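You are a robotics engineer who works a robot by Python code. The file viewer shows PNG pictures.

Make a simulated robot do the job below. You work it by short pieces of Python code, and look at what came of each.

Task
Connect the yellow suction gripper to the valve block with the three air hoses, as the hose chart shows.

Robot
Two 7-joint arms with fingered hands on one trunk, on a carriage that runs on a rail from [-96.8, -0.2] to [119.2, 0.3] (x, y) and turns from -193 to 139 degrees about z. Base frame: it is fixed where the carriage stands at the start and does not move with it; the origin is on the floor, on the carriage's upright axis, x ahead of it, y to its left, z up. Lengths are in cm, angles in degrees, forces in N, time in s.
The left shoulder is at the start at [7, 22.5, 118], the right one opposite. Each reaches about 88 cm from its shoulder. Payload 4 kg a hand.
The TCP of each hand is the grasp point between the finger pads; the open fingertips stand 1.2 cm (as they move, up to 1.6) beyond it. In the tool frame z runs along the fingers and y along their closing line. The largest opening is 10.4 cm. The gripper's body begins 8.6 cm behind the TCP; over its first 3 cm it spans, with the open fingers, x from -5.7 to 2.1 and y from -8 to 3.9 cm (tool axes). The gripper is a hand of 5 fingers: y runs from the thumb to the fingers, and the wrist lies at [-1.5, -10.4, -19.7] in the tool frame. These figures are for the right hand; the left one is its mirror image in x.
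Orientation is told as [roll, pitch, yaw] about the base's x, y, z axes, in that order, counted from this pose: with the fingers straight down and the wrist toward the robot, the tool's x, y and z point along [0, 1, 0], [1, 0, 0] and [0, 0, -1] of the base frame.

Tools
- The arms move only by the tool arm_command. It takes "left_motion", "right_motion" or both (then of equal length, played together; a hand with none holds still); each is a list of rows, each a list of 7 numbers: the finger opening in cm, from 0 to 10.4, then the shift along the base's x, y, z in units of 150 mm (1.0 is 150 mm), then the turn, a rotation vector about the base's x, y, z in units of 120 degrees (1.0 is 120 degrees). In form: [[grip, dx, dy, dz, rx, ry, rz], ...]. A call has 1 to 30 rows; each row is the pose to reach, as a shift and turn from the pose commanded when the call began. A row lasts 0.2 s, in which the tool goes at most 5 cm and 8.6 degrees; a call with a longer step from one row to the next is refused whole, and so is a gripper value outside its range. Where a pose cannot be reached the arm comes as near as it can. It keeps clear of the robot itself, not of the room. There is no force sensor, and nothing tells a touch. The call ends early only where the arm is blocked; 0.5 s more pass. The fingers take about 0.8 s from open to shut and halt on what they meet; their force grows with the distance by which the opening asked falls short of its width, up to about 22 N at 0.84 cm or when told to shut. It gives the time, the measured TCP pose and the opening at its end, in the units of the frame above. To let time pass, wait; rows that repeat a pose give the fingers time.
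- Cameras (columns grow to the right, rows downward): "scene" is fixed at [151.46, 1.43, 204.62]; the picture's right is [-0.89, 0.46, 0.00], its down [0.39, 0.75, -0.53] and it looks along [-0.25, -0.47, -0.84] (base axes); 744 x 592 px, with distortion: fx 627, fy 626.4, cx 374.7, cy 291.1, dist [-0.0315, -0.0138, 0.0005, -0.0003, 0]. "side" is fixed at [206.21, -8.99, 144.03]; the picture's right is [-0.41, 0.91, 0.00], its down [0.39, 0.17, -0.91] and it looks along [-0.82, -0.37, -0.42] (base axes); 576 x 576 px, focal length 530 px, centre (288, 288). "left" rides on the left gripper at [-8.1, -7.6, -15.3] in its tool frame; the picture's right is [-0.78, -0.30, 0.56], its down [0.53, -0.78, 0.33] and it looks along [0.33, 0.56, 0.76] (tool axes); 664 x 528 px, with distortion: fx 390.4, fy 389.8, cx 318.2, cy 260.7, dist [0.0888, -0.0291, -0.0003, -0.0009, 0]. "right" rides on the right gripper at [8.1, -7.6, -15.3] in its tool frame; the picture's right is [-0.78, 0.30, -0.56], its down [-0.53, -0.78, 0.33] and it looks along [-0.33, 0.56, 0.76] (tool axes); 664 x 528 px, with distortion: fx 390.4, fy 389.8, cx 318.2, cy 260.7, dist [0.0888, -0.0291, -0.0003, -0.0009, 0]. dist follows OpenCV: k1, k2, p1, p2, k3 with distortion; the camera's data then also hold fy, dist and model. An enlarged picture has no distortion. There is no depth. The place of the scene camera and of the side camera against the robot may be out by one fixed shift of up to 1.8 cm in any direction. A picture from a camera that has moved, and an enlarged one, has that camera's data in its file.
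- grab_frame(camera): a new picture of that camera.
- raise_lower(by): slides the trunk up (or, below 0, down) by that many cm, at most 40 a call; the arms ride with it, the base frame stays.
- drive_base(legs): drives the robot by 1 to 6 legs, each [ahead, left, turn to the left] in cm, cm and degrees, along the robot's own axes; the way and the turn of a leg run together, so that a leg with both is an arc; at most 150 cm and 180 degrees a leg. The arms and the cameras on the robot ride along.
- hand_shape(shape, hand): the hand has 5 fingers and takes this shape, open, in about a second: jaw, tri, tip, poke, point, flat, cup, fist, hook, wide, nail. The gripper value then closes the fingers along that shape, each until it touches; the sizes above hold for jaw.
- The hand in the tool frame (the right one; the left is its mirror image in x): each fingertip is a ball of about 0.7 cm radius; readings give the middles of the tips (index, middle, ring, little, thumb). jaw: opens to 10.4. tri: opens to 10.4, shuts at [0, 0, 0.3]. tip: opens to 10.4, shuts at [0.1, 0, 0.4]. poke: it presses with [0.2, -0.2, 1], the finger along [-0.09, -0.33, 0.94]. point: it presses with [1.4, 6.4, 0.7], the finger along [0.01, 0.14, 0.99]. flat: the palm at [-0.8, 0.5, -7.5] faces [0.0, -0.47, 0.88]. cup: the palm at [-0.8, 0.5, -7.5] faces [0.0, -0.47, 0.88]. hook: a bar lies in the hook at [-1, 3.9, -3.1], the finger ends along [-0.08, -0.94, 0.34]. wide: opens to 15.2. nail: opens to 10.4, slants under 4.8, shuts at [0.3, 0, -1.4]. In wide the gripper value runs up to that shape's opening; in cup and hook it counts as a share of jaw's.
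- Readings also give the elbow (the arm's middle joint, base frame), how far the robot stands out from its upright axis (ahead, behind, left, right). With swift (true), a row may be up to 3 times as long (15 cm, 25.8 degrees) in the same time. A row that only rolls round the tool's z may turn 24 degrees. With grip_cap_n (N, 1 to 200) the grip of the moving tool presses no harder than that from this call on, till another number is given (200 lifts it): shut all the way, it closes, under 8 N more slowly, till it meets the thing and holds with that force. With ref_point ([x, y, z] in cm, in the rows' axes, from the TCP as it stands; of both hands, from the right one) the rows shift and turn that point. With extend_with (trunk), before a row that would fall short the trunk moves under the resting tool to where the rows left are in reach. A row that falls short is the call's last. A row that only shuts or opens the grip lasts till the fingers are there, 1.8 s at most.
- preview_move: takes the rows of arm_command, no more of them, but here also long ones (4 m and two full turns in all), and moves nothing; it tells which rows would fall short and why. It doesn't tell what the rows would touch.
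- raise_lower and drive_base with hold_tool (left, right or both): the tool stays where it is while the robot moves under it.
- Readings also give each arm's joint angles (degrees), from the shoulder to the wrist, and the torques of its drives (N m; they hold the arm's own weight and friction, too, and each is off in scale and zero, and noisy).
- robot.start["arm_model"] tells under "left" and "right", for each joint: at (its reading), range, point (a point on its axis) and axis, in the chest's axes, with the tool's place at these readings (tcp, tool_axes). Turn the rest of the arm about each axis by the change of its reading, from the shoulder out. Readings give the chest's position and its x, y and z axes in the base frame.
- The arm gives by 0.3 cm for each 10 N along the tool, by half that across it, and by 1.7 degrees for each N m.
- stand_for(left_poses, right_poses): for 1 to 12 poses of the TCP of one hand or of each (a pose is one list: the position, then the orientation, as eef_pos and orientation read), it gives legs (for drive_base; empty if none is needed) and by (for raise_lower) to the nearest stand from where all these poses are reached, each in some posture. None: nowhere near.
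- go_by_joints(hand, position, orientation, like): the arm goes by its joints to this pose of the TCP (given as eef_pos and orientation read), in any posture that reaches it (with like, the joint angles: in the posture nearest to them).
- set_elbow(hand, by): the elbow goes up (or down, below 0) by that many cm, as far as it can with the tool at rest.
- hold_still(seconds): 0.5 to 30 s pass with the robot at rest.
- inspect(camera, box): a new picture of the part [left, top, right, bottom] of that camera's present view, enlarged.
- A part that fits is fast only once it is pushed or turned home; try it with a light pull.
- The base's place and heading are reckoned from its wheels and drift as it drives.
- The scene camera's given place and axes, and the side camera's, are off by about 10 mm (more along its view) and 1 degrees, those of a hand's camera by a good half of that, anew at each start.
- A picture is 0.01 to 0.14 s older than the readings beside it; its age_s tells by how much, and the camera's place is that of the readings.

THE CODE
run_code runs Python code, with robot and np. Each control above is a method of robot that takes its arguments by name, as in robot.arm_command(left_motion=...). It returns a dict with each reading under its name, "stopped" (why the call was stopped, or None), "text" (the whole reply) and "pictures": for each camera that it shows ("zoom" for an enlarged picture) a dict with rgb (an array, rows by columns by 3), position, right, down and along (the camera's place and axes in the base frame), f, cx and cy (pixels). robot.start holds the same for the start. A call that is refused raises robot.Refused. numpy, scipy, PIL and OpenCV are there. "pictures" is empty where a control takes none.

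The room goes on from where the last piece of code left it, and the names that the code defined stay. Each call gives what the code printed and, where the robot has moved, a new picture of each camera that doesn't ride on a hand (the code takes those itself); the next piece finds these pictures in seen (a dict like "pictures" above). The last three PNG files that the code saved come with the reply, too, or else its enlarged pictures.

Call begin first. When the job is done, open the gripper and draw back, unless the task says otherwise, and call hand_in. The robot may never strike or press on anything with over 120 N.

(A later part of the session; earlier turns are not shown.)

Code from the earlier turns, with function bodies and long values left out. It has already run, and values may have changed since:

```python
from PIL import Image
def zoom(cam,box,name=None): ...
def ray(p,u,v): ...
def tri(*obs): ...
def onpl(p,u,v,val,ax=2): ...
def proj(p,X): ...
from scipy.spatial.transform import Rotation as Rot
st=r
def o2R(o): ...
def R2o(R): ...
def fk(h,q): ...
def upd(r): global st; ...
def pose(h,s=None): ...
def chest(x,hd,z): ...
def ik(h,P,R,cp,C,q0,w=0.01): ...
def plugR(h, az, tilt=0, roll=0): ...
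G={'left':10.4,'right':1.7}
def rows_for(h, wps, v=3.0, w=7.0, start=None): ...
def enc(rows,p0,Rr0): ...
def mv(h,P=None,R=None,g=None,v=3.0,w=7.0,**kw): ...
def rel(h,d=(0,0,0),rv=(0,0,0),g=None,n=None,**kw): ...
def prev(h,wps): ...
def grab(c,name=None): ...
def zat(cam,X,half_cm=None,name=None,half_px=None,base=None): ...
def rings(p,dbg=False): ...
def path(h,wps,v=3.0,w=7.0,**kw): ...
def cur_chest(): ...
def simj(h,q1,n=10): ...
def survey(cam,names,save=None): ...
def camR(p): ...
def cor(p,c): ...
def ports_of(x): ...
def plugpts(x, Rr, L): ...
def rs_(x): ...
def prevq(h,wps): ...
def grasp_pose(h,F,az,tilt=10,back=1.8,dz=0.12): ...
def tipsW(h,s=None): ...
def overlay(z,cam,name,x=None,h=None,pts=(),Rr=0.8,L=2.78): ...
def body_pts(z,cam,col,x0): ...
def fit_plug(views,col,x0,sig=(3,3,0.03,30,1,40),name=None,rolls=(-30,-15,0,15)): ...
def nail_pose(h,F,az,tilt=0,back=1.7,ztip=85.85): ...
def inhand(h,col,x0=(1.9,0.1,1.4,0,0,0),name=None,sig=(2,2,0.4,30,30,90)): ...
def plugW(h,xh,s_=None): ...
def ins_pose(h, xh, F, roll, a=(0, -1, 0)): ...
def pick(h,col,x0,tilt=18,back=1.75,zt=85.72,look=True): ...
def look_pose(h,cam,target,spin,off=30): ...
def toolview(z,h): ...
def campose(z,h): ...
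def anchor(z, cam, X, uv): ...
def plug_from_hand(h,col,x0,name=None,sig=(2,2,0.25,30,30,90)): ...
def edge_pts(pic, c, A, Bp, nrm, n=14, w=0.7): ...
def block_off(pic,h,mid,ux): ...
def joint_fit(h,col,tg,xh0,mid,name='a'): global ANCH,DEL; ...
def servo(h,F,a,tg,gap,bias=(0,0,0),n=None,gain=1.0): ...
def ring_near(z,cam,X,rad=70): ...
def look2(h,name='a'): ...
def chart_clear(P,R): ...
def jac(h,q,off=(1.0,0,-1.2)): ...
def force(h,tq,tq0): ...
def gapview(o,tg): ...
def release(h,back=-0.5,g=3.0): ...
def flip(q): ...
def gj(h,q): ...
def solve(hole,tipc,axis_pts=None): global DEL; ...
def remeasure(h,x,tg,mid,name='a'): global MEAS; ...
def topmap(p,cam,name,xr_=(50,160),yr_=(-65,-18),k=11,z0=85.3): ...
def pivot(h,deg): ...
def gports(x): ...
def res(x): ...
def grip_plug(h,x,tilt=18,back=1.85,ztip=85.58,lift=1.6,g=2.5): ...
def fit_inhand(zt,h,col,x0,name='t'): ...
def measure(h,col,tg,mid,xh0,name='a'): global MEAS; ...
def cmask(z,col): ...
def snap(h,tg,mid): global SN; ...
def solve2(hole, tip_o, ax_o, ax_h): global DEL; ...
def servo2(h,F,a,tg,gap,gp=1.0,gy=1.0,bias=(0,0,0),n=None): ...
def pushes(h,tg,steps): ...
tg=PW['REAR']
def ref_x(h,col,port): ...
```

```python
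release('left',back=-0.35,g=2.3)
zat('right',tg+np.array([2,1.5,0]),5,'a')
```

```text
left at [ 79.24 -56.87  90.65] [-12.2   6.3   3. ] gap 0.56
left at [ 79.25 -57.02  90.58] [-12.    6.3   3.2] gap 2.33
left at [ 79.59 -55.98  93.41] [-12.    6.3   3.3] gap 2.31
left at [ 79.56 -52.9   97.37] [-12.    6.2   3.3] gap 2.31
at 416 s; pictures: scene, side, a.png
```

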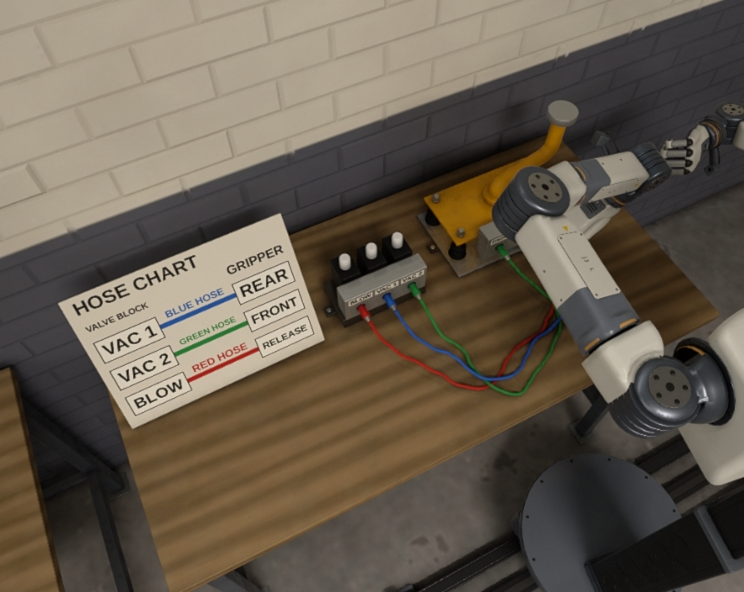

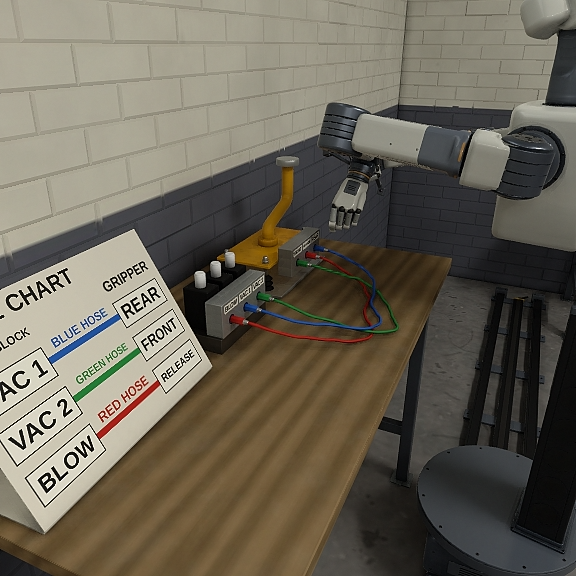

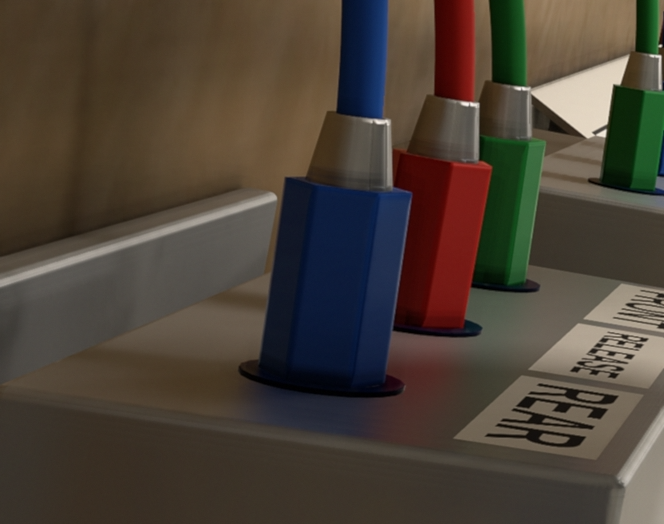

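```python
rel('right',[-12,6,8])
rel('left',[0,5,9])
grab('left','a'); grab('right','c')
print({k:v for k,v in st.items() if k not in('text','pictures')})
```

```text
right at [ 47.42 -49.78 113.52] [-76.5 -17.2  56.5] gap 0.01
left at [ 79.67 -47.92 106.44] [-12.    6.2   3.2] gap 2.31
{'stopped': None, 'time_s': 420.6, 'left_eef_pos': [79.67, -47.92, 106.44], 'left_orientation': [-12.0, 6.2, 3.2], 'left_finger_gap': 2.31, 'left_shape': 'nail', 'left_fingertips': [[-0.19, 1.91, -1.35], [0.76, -0.36, -4.77], [2.5, -0.68, -5.45], [3.63, -0.86, -6.08], [-0.17, -1.9, -1.51]], 'left_joint angles': [113.1, 10.5, -109.3, 99.9, -76.0, 104.6, 10.4], 'left_joint torques': [16.59, 3.34, 6.03, -3.55, -0.24, 0.61, 0.16], 'left_elbow': [101.69, -42.17, 135.41], 'right_eef_pos': [47.45, -49.83, 113.5], 'right_orientation': [-76.5, -17.4, 56.5], 'right_finger_gap': 0.01, 'right_shape': 'fist', 'right_fingertips': [[0.62, -0.51, -5.89], [-0.92, -0.69, -5.73], [-2.45, -1.03, -6.33], [-3.74, -0.96, -6.65], [1.99, 1.82, -1.87]], 'right_joint angles': [79.0, 57.2, -83.4, 65.6, -5.0, 97.3, 17.0], 'right_joint torques': [11.17, 3.06, 6.98, 0.96, 1.32, 0.05, 0.09], 'right_elbow': [28.15, -17.51, 119.28], "left joints allow a turn about the tool's z of": [170.0, -180.0], 'trunk travel left (down, up)': [-72.3, 21.7], 'robot x, y, heading': [82.16, -0.01, -99.9], 'stands out': [63.5, 22.8, 60.4, 200.0], 'chest position': [82.06, 0.21, 122.73], 'chest axes': [[-0.1738, -0.9848, -0.0003], [0.9848, -0.1738, 0.0], [0.0, -0.0003, 1.0]]}
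at 421 s; pictures: scene, side, a.png, c.png
```

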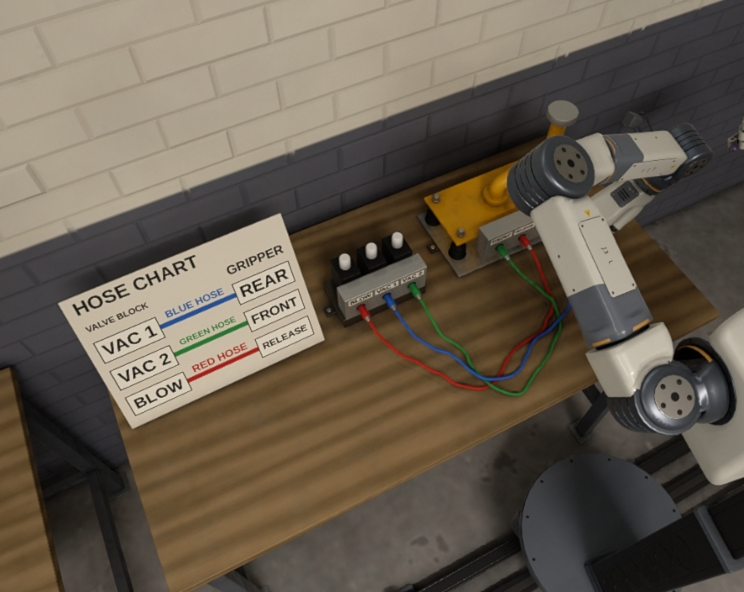

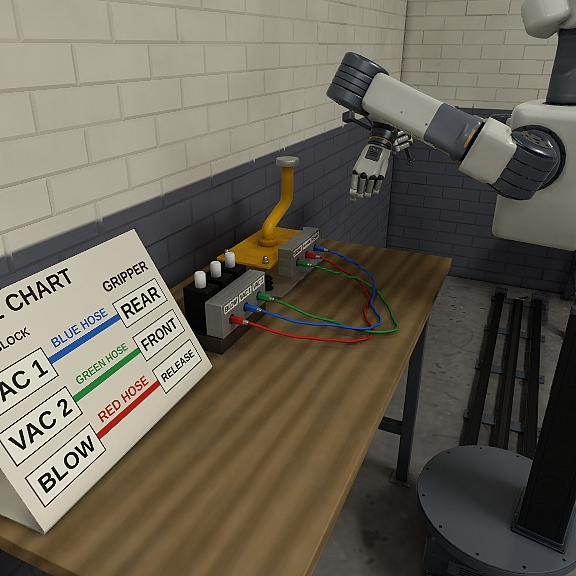

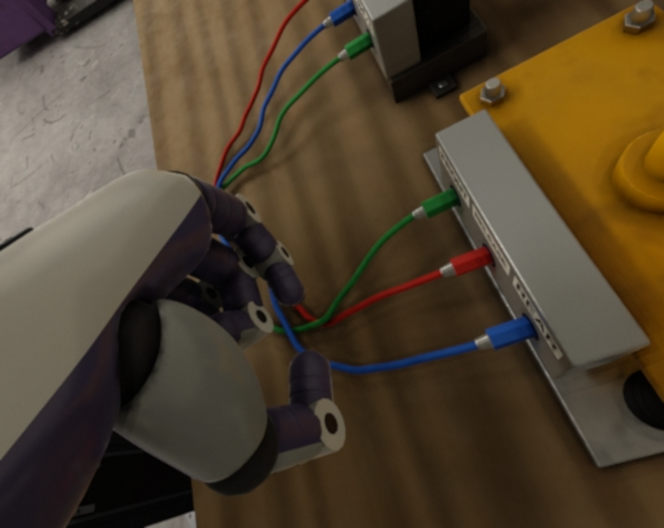

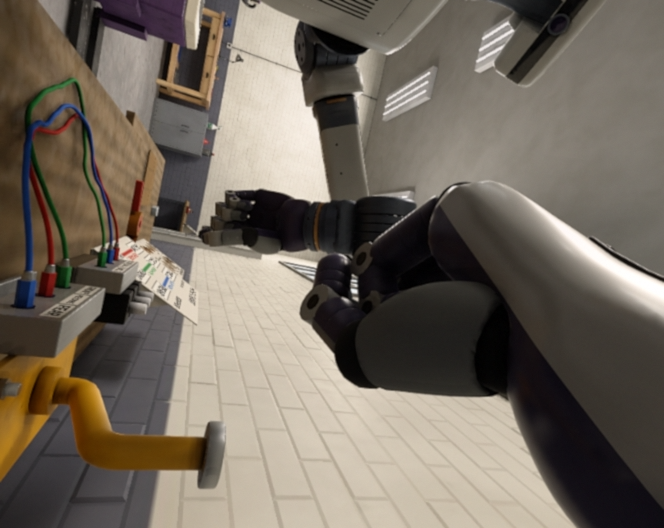

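```python
z1=zat('left',[85.1,-57.5,91.45],10)
p,R=pose('left')
print(prevq('left',[(np.array([113,-46,108.]),Rot.from_euler('z',15,degrees=True).as_matrix()@R,2.3)]))
print(prevq('left',[(np.array([113,-46,108.]),R,2.3)]))
Image.fromarray(z1['rgb']).save('a.png')
```

```text
every row is in reach
every row is in reach
at 421 s; pictures: scene, side, a.png
```

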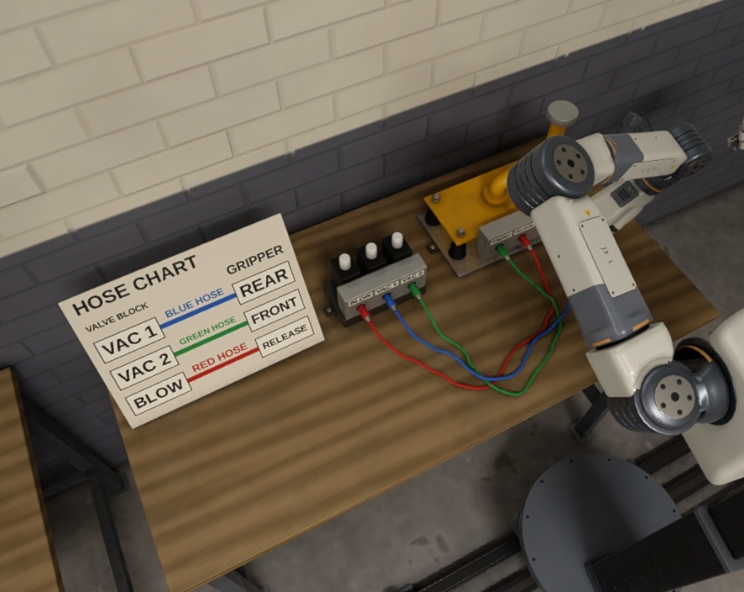

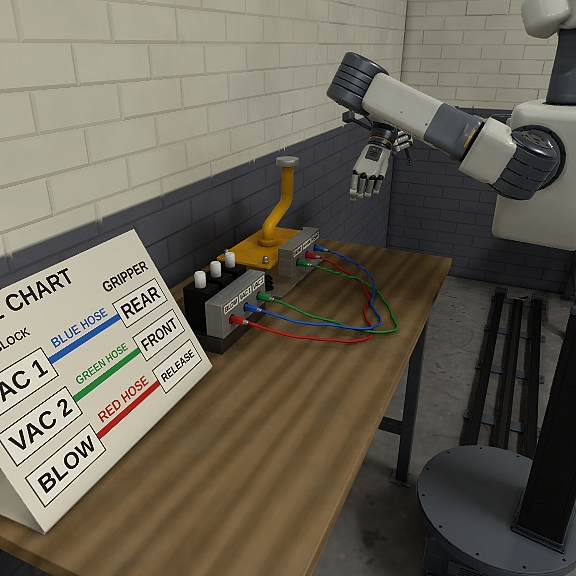

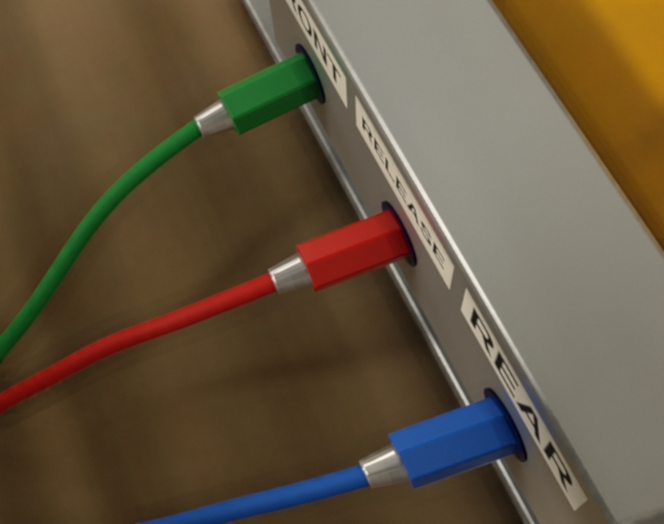

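```python
p,R=pose('left')
mv('left',np.array([113,-47,108.]),R,2.3)
zat('left',[119.3,-57.2,91.4],10,'a')
```

```text
left at [112.88 -46.98 107.95] [-11.9   6.3   3.2] err 0.13 0.1 gap 2.31 q [ 132.   70. -127.  130.  -99.  109.  -20.] elb [132. -27. 131.]
at 424 s; pictures: scene, side, a.png
```

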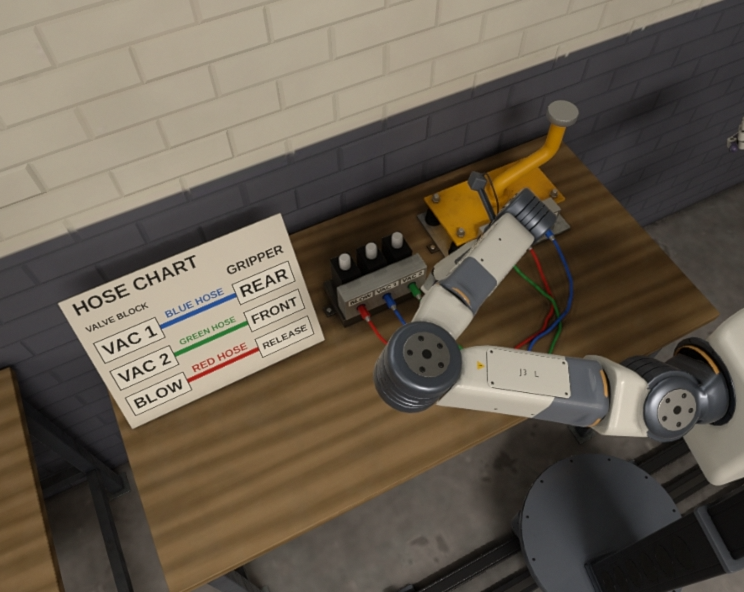

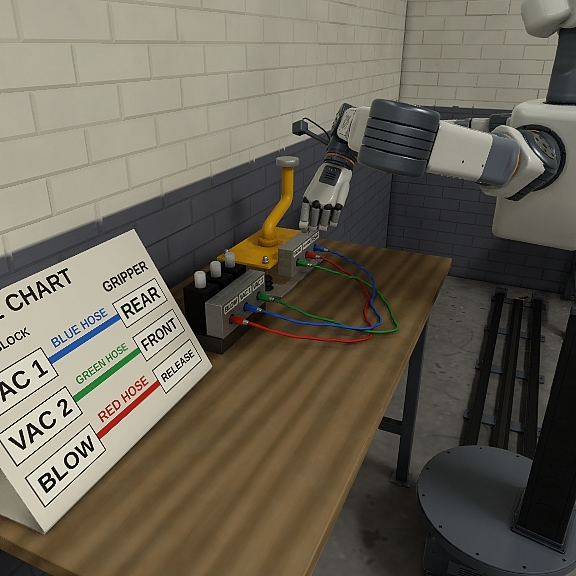

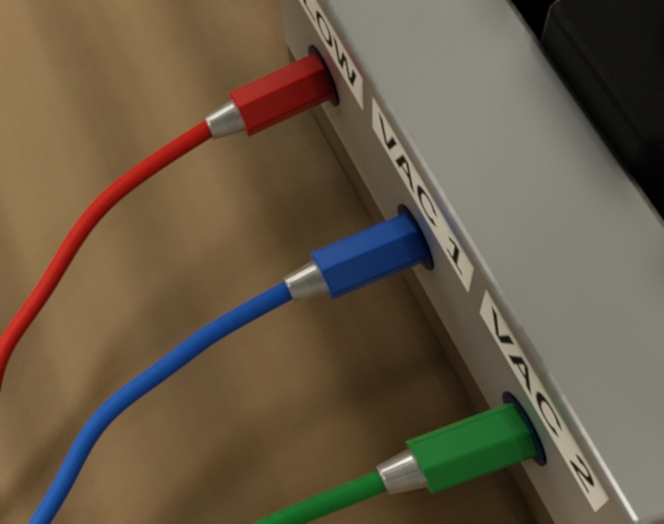

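```python
c=grab('left');print(c['position'])
dy=-57.6-c['position'][1];print(dy)
p,R=pose('left')
mv('left',p+[0,max(dy,-7),0.5],R,2.3)
ims=[zat('left',[x,-57.6,91.4],3.5)['rgb'][60:470,100:560] for x in (125.3,119.3,113.3)]
p,R=pose('left')
mv('left',np.array([88,p[1]+0.0,109]),R,2.3)
ims2=[zat('left',[x,-57.9,91.4],3.5)['rgb'][60:470,100:560] for x in (91.1,85.1,79.1)]
Image.fromarray(np.vstack([np.hstack(ims),np.hstack(ims2)])).point(lambda v:255*(v/255)**0.8).save('b.png')
```

```text
[107.34 -52.23 125.45]
-5.3700000000000045
left at [113.   -52.21 108.6 ] [-11.9   6.2   3.2] err 0.24 0.1 gap 2.31 q [ 131.   64. -128.  119.  -99.  105.  -26.] elb [130. -29. 132.]
left at [ 88.14 -52.23 108.96] [-12.    6.2   3.3] err 0.15 0.1 gap 2.31 q [ 121.   22. -117.  104.  -77.  101.   -1.] elb [109. -40. 139.]
at 427 s; pictures: scene, side, b.png
```

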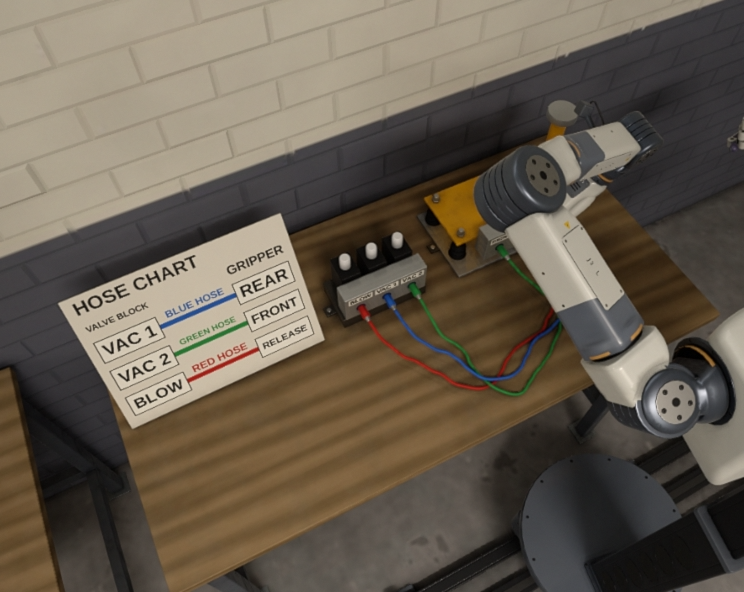

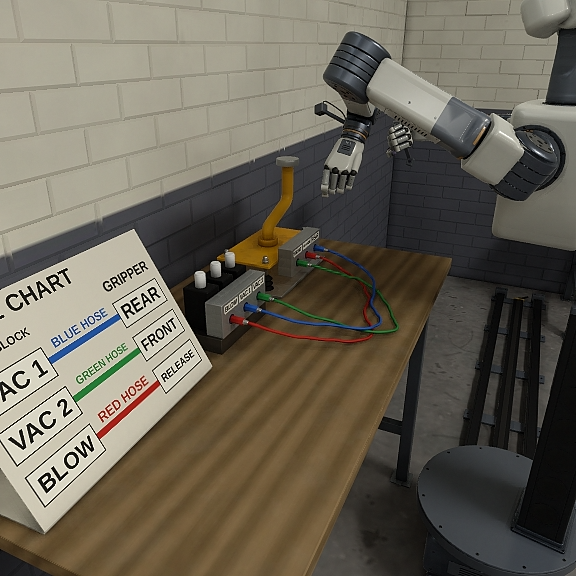

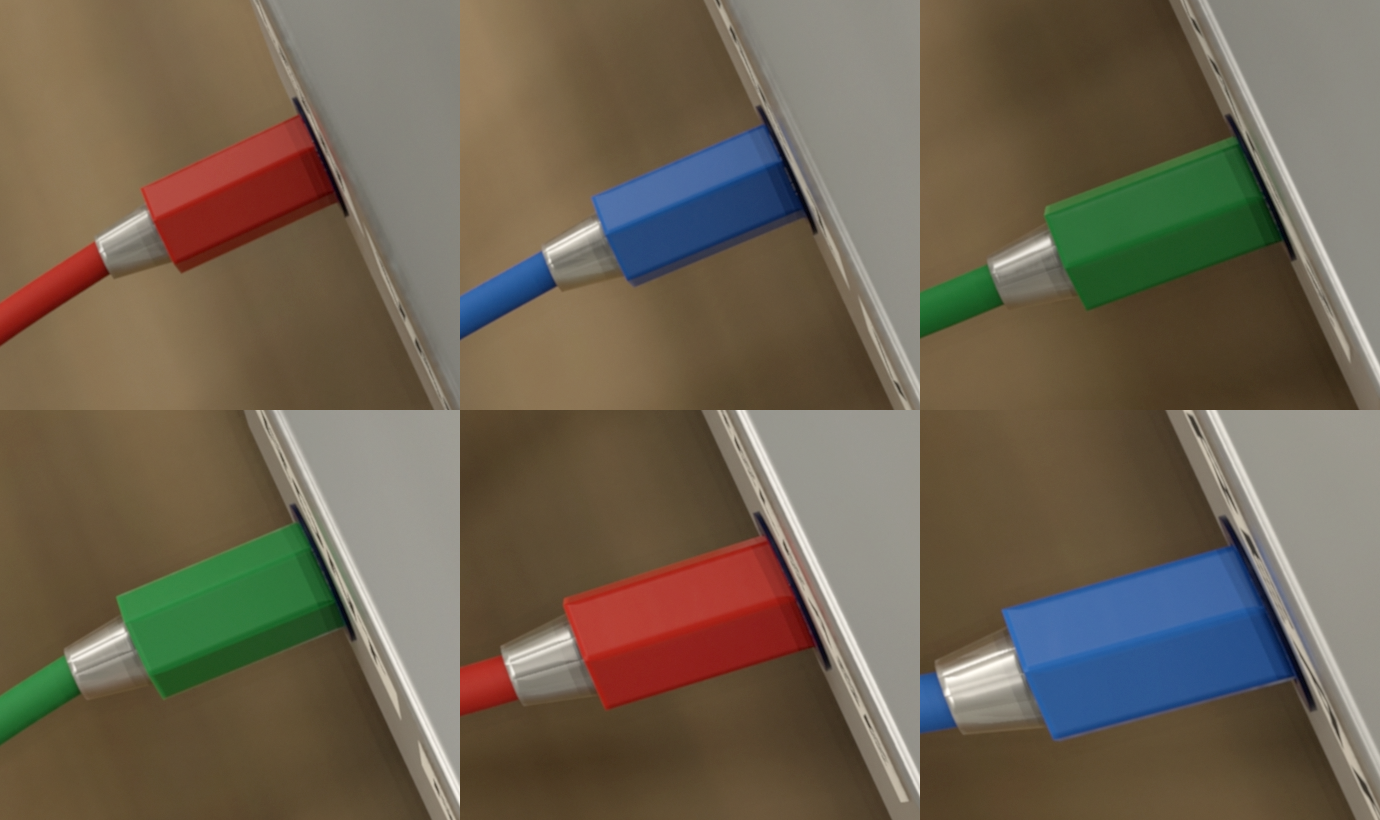

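```python
p,R=pose('left')
path('left',[(np.array([112,-51.5,109]),R,2.3),(np.array([121,-51.5,104]),R,2.3)])
c=grab('left','c');print(c['position'])
ims=[zat('left',[x,-57.6,91.4],2.0)['rgb'][:,100:560] for x in (125.3,119.3,113.3)]
Image.fromarray(np.hstack(ims)).point(lambda v:255*(v/255)**0.7).save('b.png')
```

```text
left at [120.55 -51.51 104.12] [-12.    6.2   3.2] err 0.47 0.1 gap 2.31 q [ 129.   78. -130.  119. -112.  102.  -36.] elb [134. -24. 127.]
[114.9  -56.81 121.43]
at 430 s; pictures: scene, side, c.png, b.png
```

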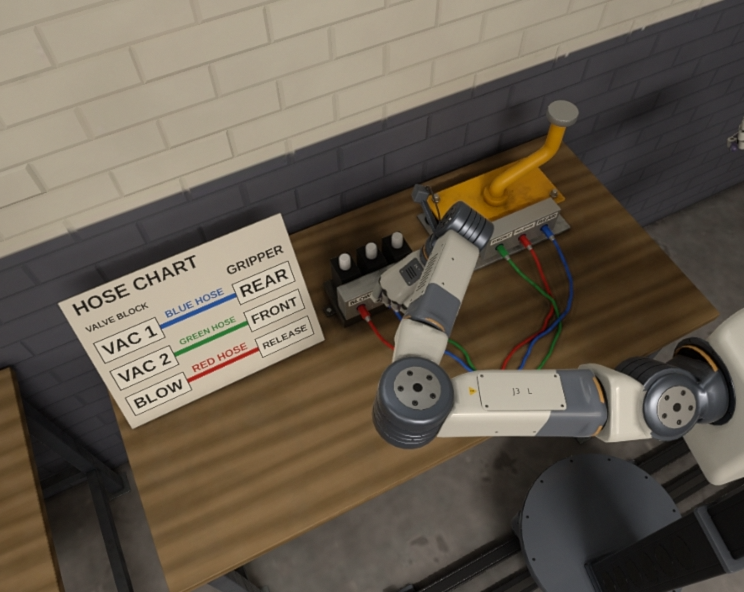

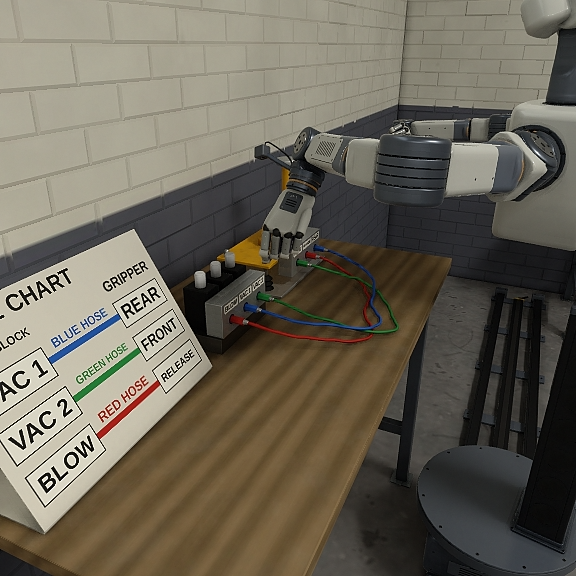

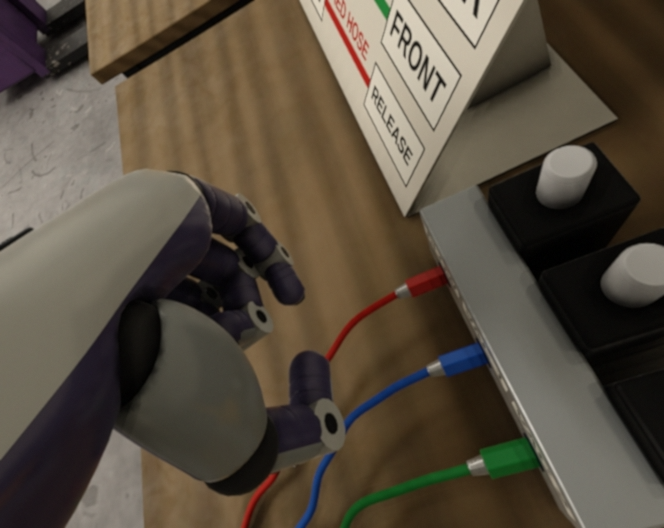

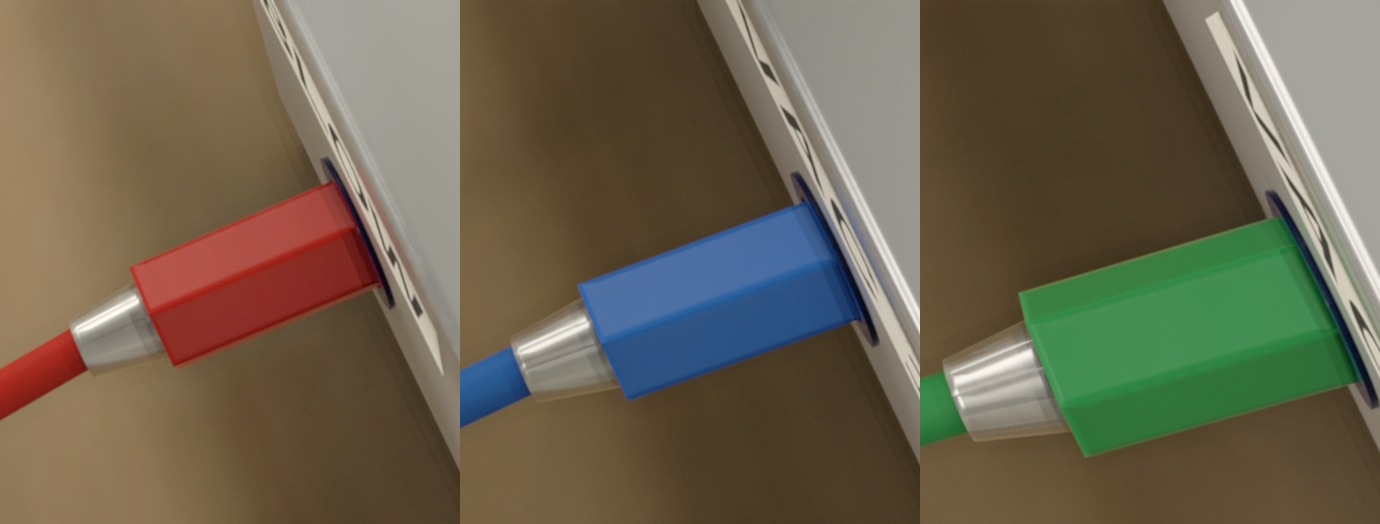

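```python
rel('left',[0,-1.35,0])
robot.hold_still(seconds=0.6)
c=grab('left');print(c['position'])
ims=[zat('left',[x,-58.0,91.4],2.0)['rgb'][:,100:560] for x in (125.3,119.3,113.3)]
Image.fromarray(np.hstack(ims)).point(lambda v:255*(v/255)**0.7).save('b.png')
```

```text
left at [120.61 -53.01 104.03] [-12.    6.2   3.2] gap 2.31
[115.18 -58.12 121.34]
at 431 s; pictures: scene, side, b.png
```

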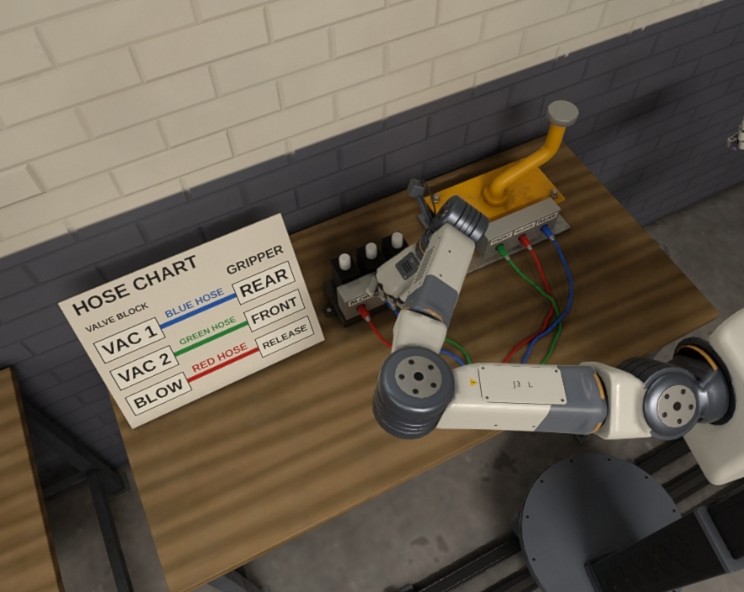

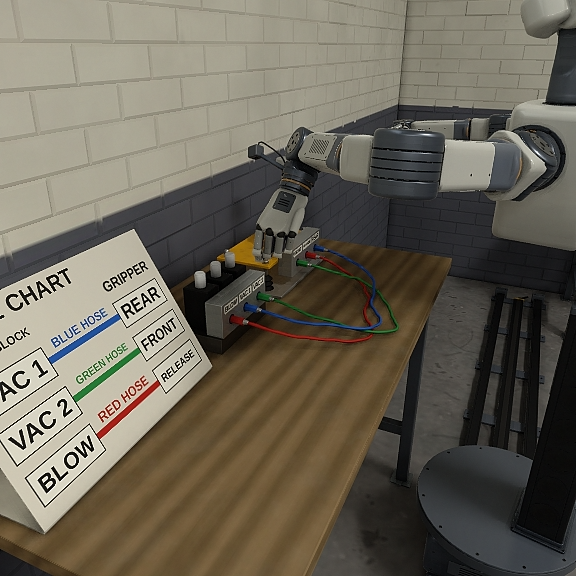

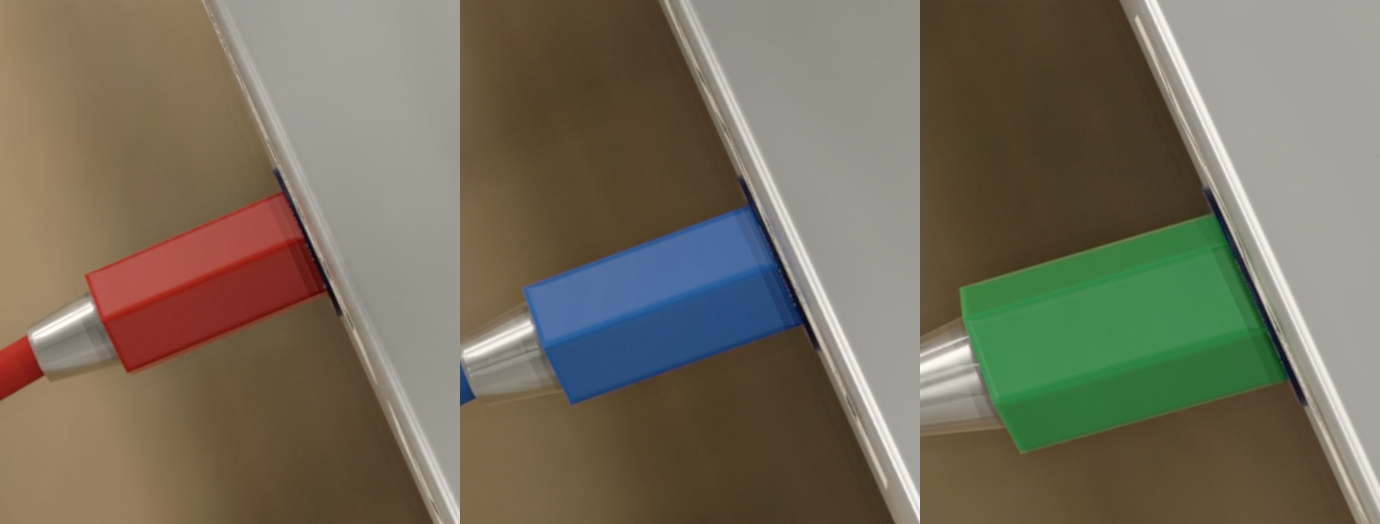

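```python
p,R=pose('left')
path('left',[(np.array([112,-48,111]),R,2.3),(np.array([88,-42,116]),R,2.3)])
rel('right',[-6,4,3])
upd(robot.hand_shape(shape='jaw',hand='left'));G['left']=10.4
upd(robot.hand_shape(shape='jaw',hand='right'));G['right']=10.4
upd(robot.hold_still(seconds=3))
print(st['left_finger_gap'],st['right_finger_gap'],st['left_eef_pos'],st['right_eef_pos'])
zoom('side',[170,190,410,370],'a')
zoom('scene',[310,150,620,410],'b')
```

```text
left at [ 88.25 -41.84 115.74] [-12.    6.2   3.3] err 0.39 0.1 gap 2.31 q [ 136.   22. -114.  118.  -60.  102.    8.] elb [110. -35. 145.]
right at [ 41.41 -45.79 116.64] [-76.4 -17.2  56.5] gap 0.01
10.32 9.79 [88.18, -41.8, 115.8] [41.41, -45.8, 116.61]
at 442 s; pictures: scene, side, a.png, b.png
```

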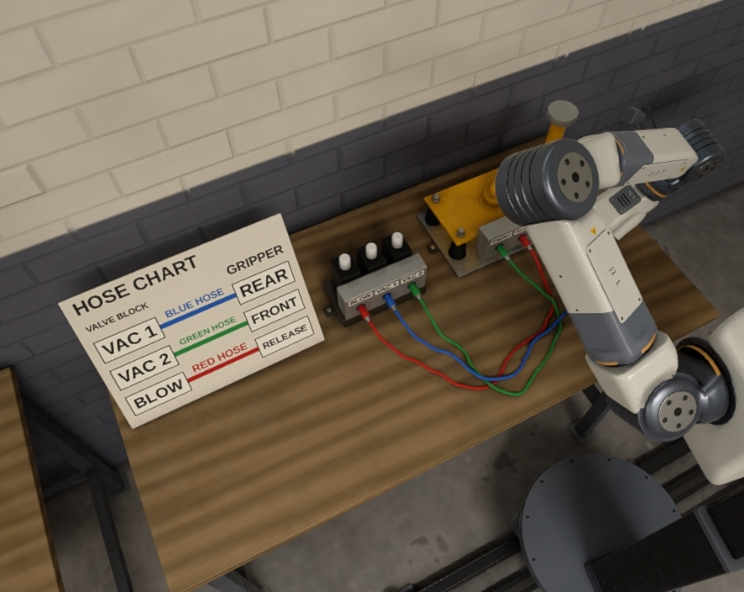

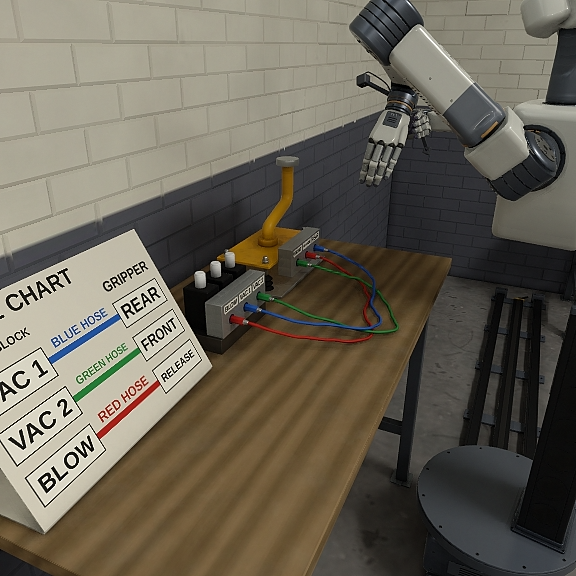

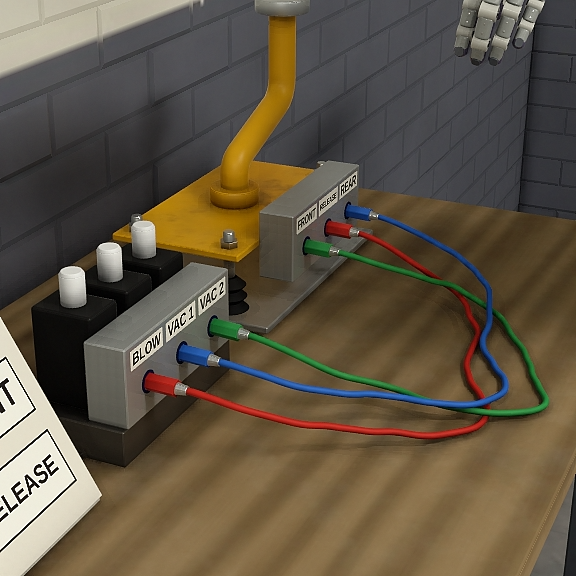

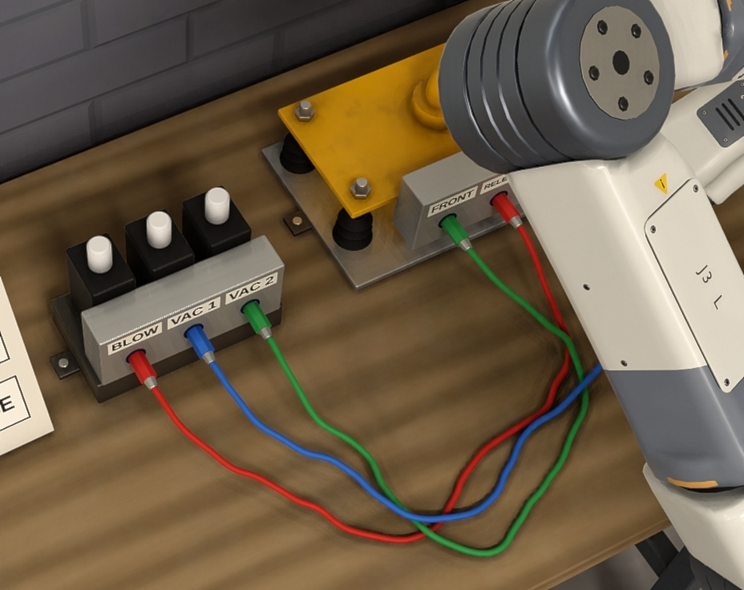

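Request:
hand_in()

```text
Handed in.
```

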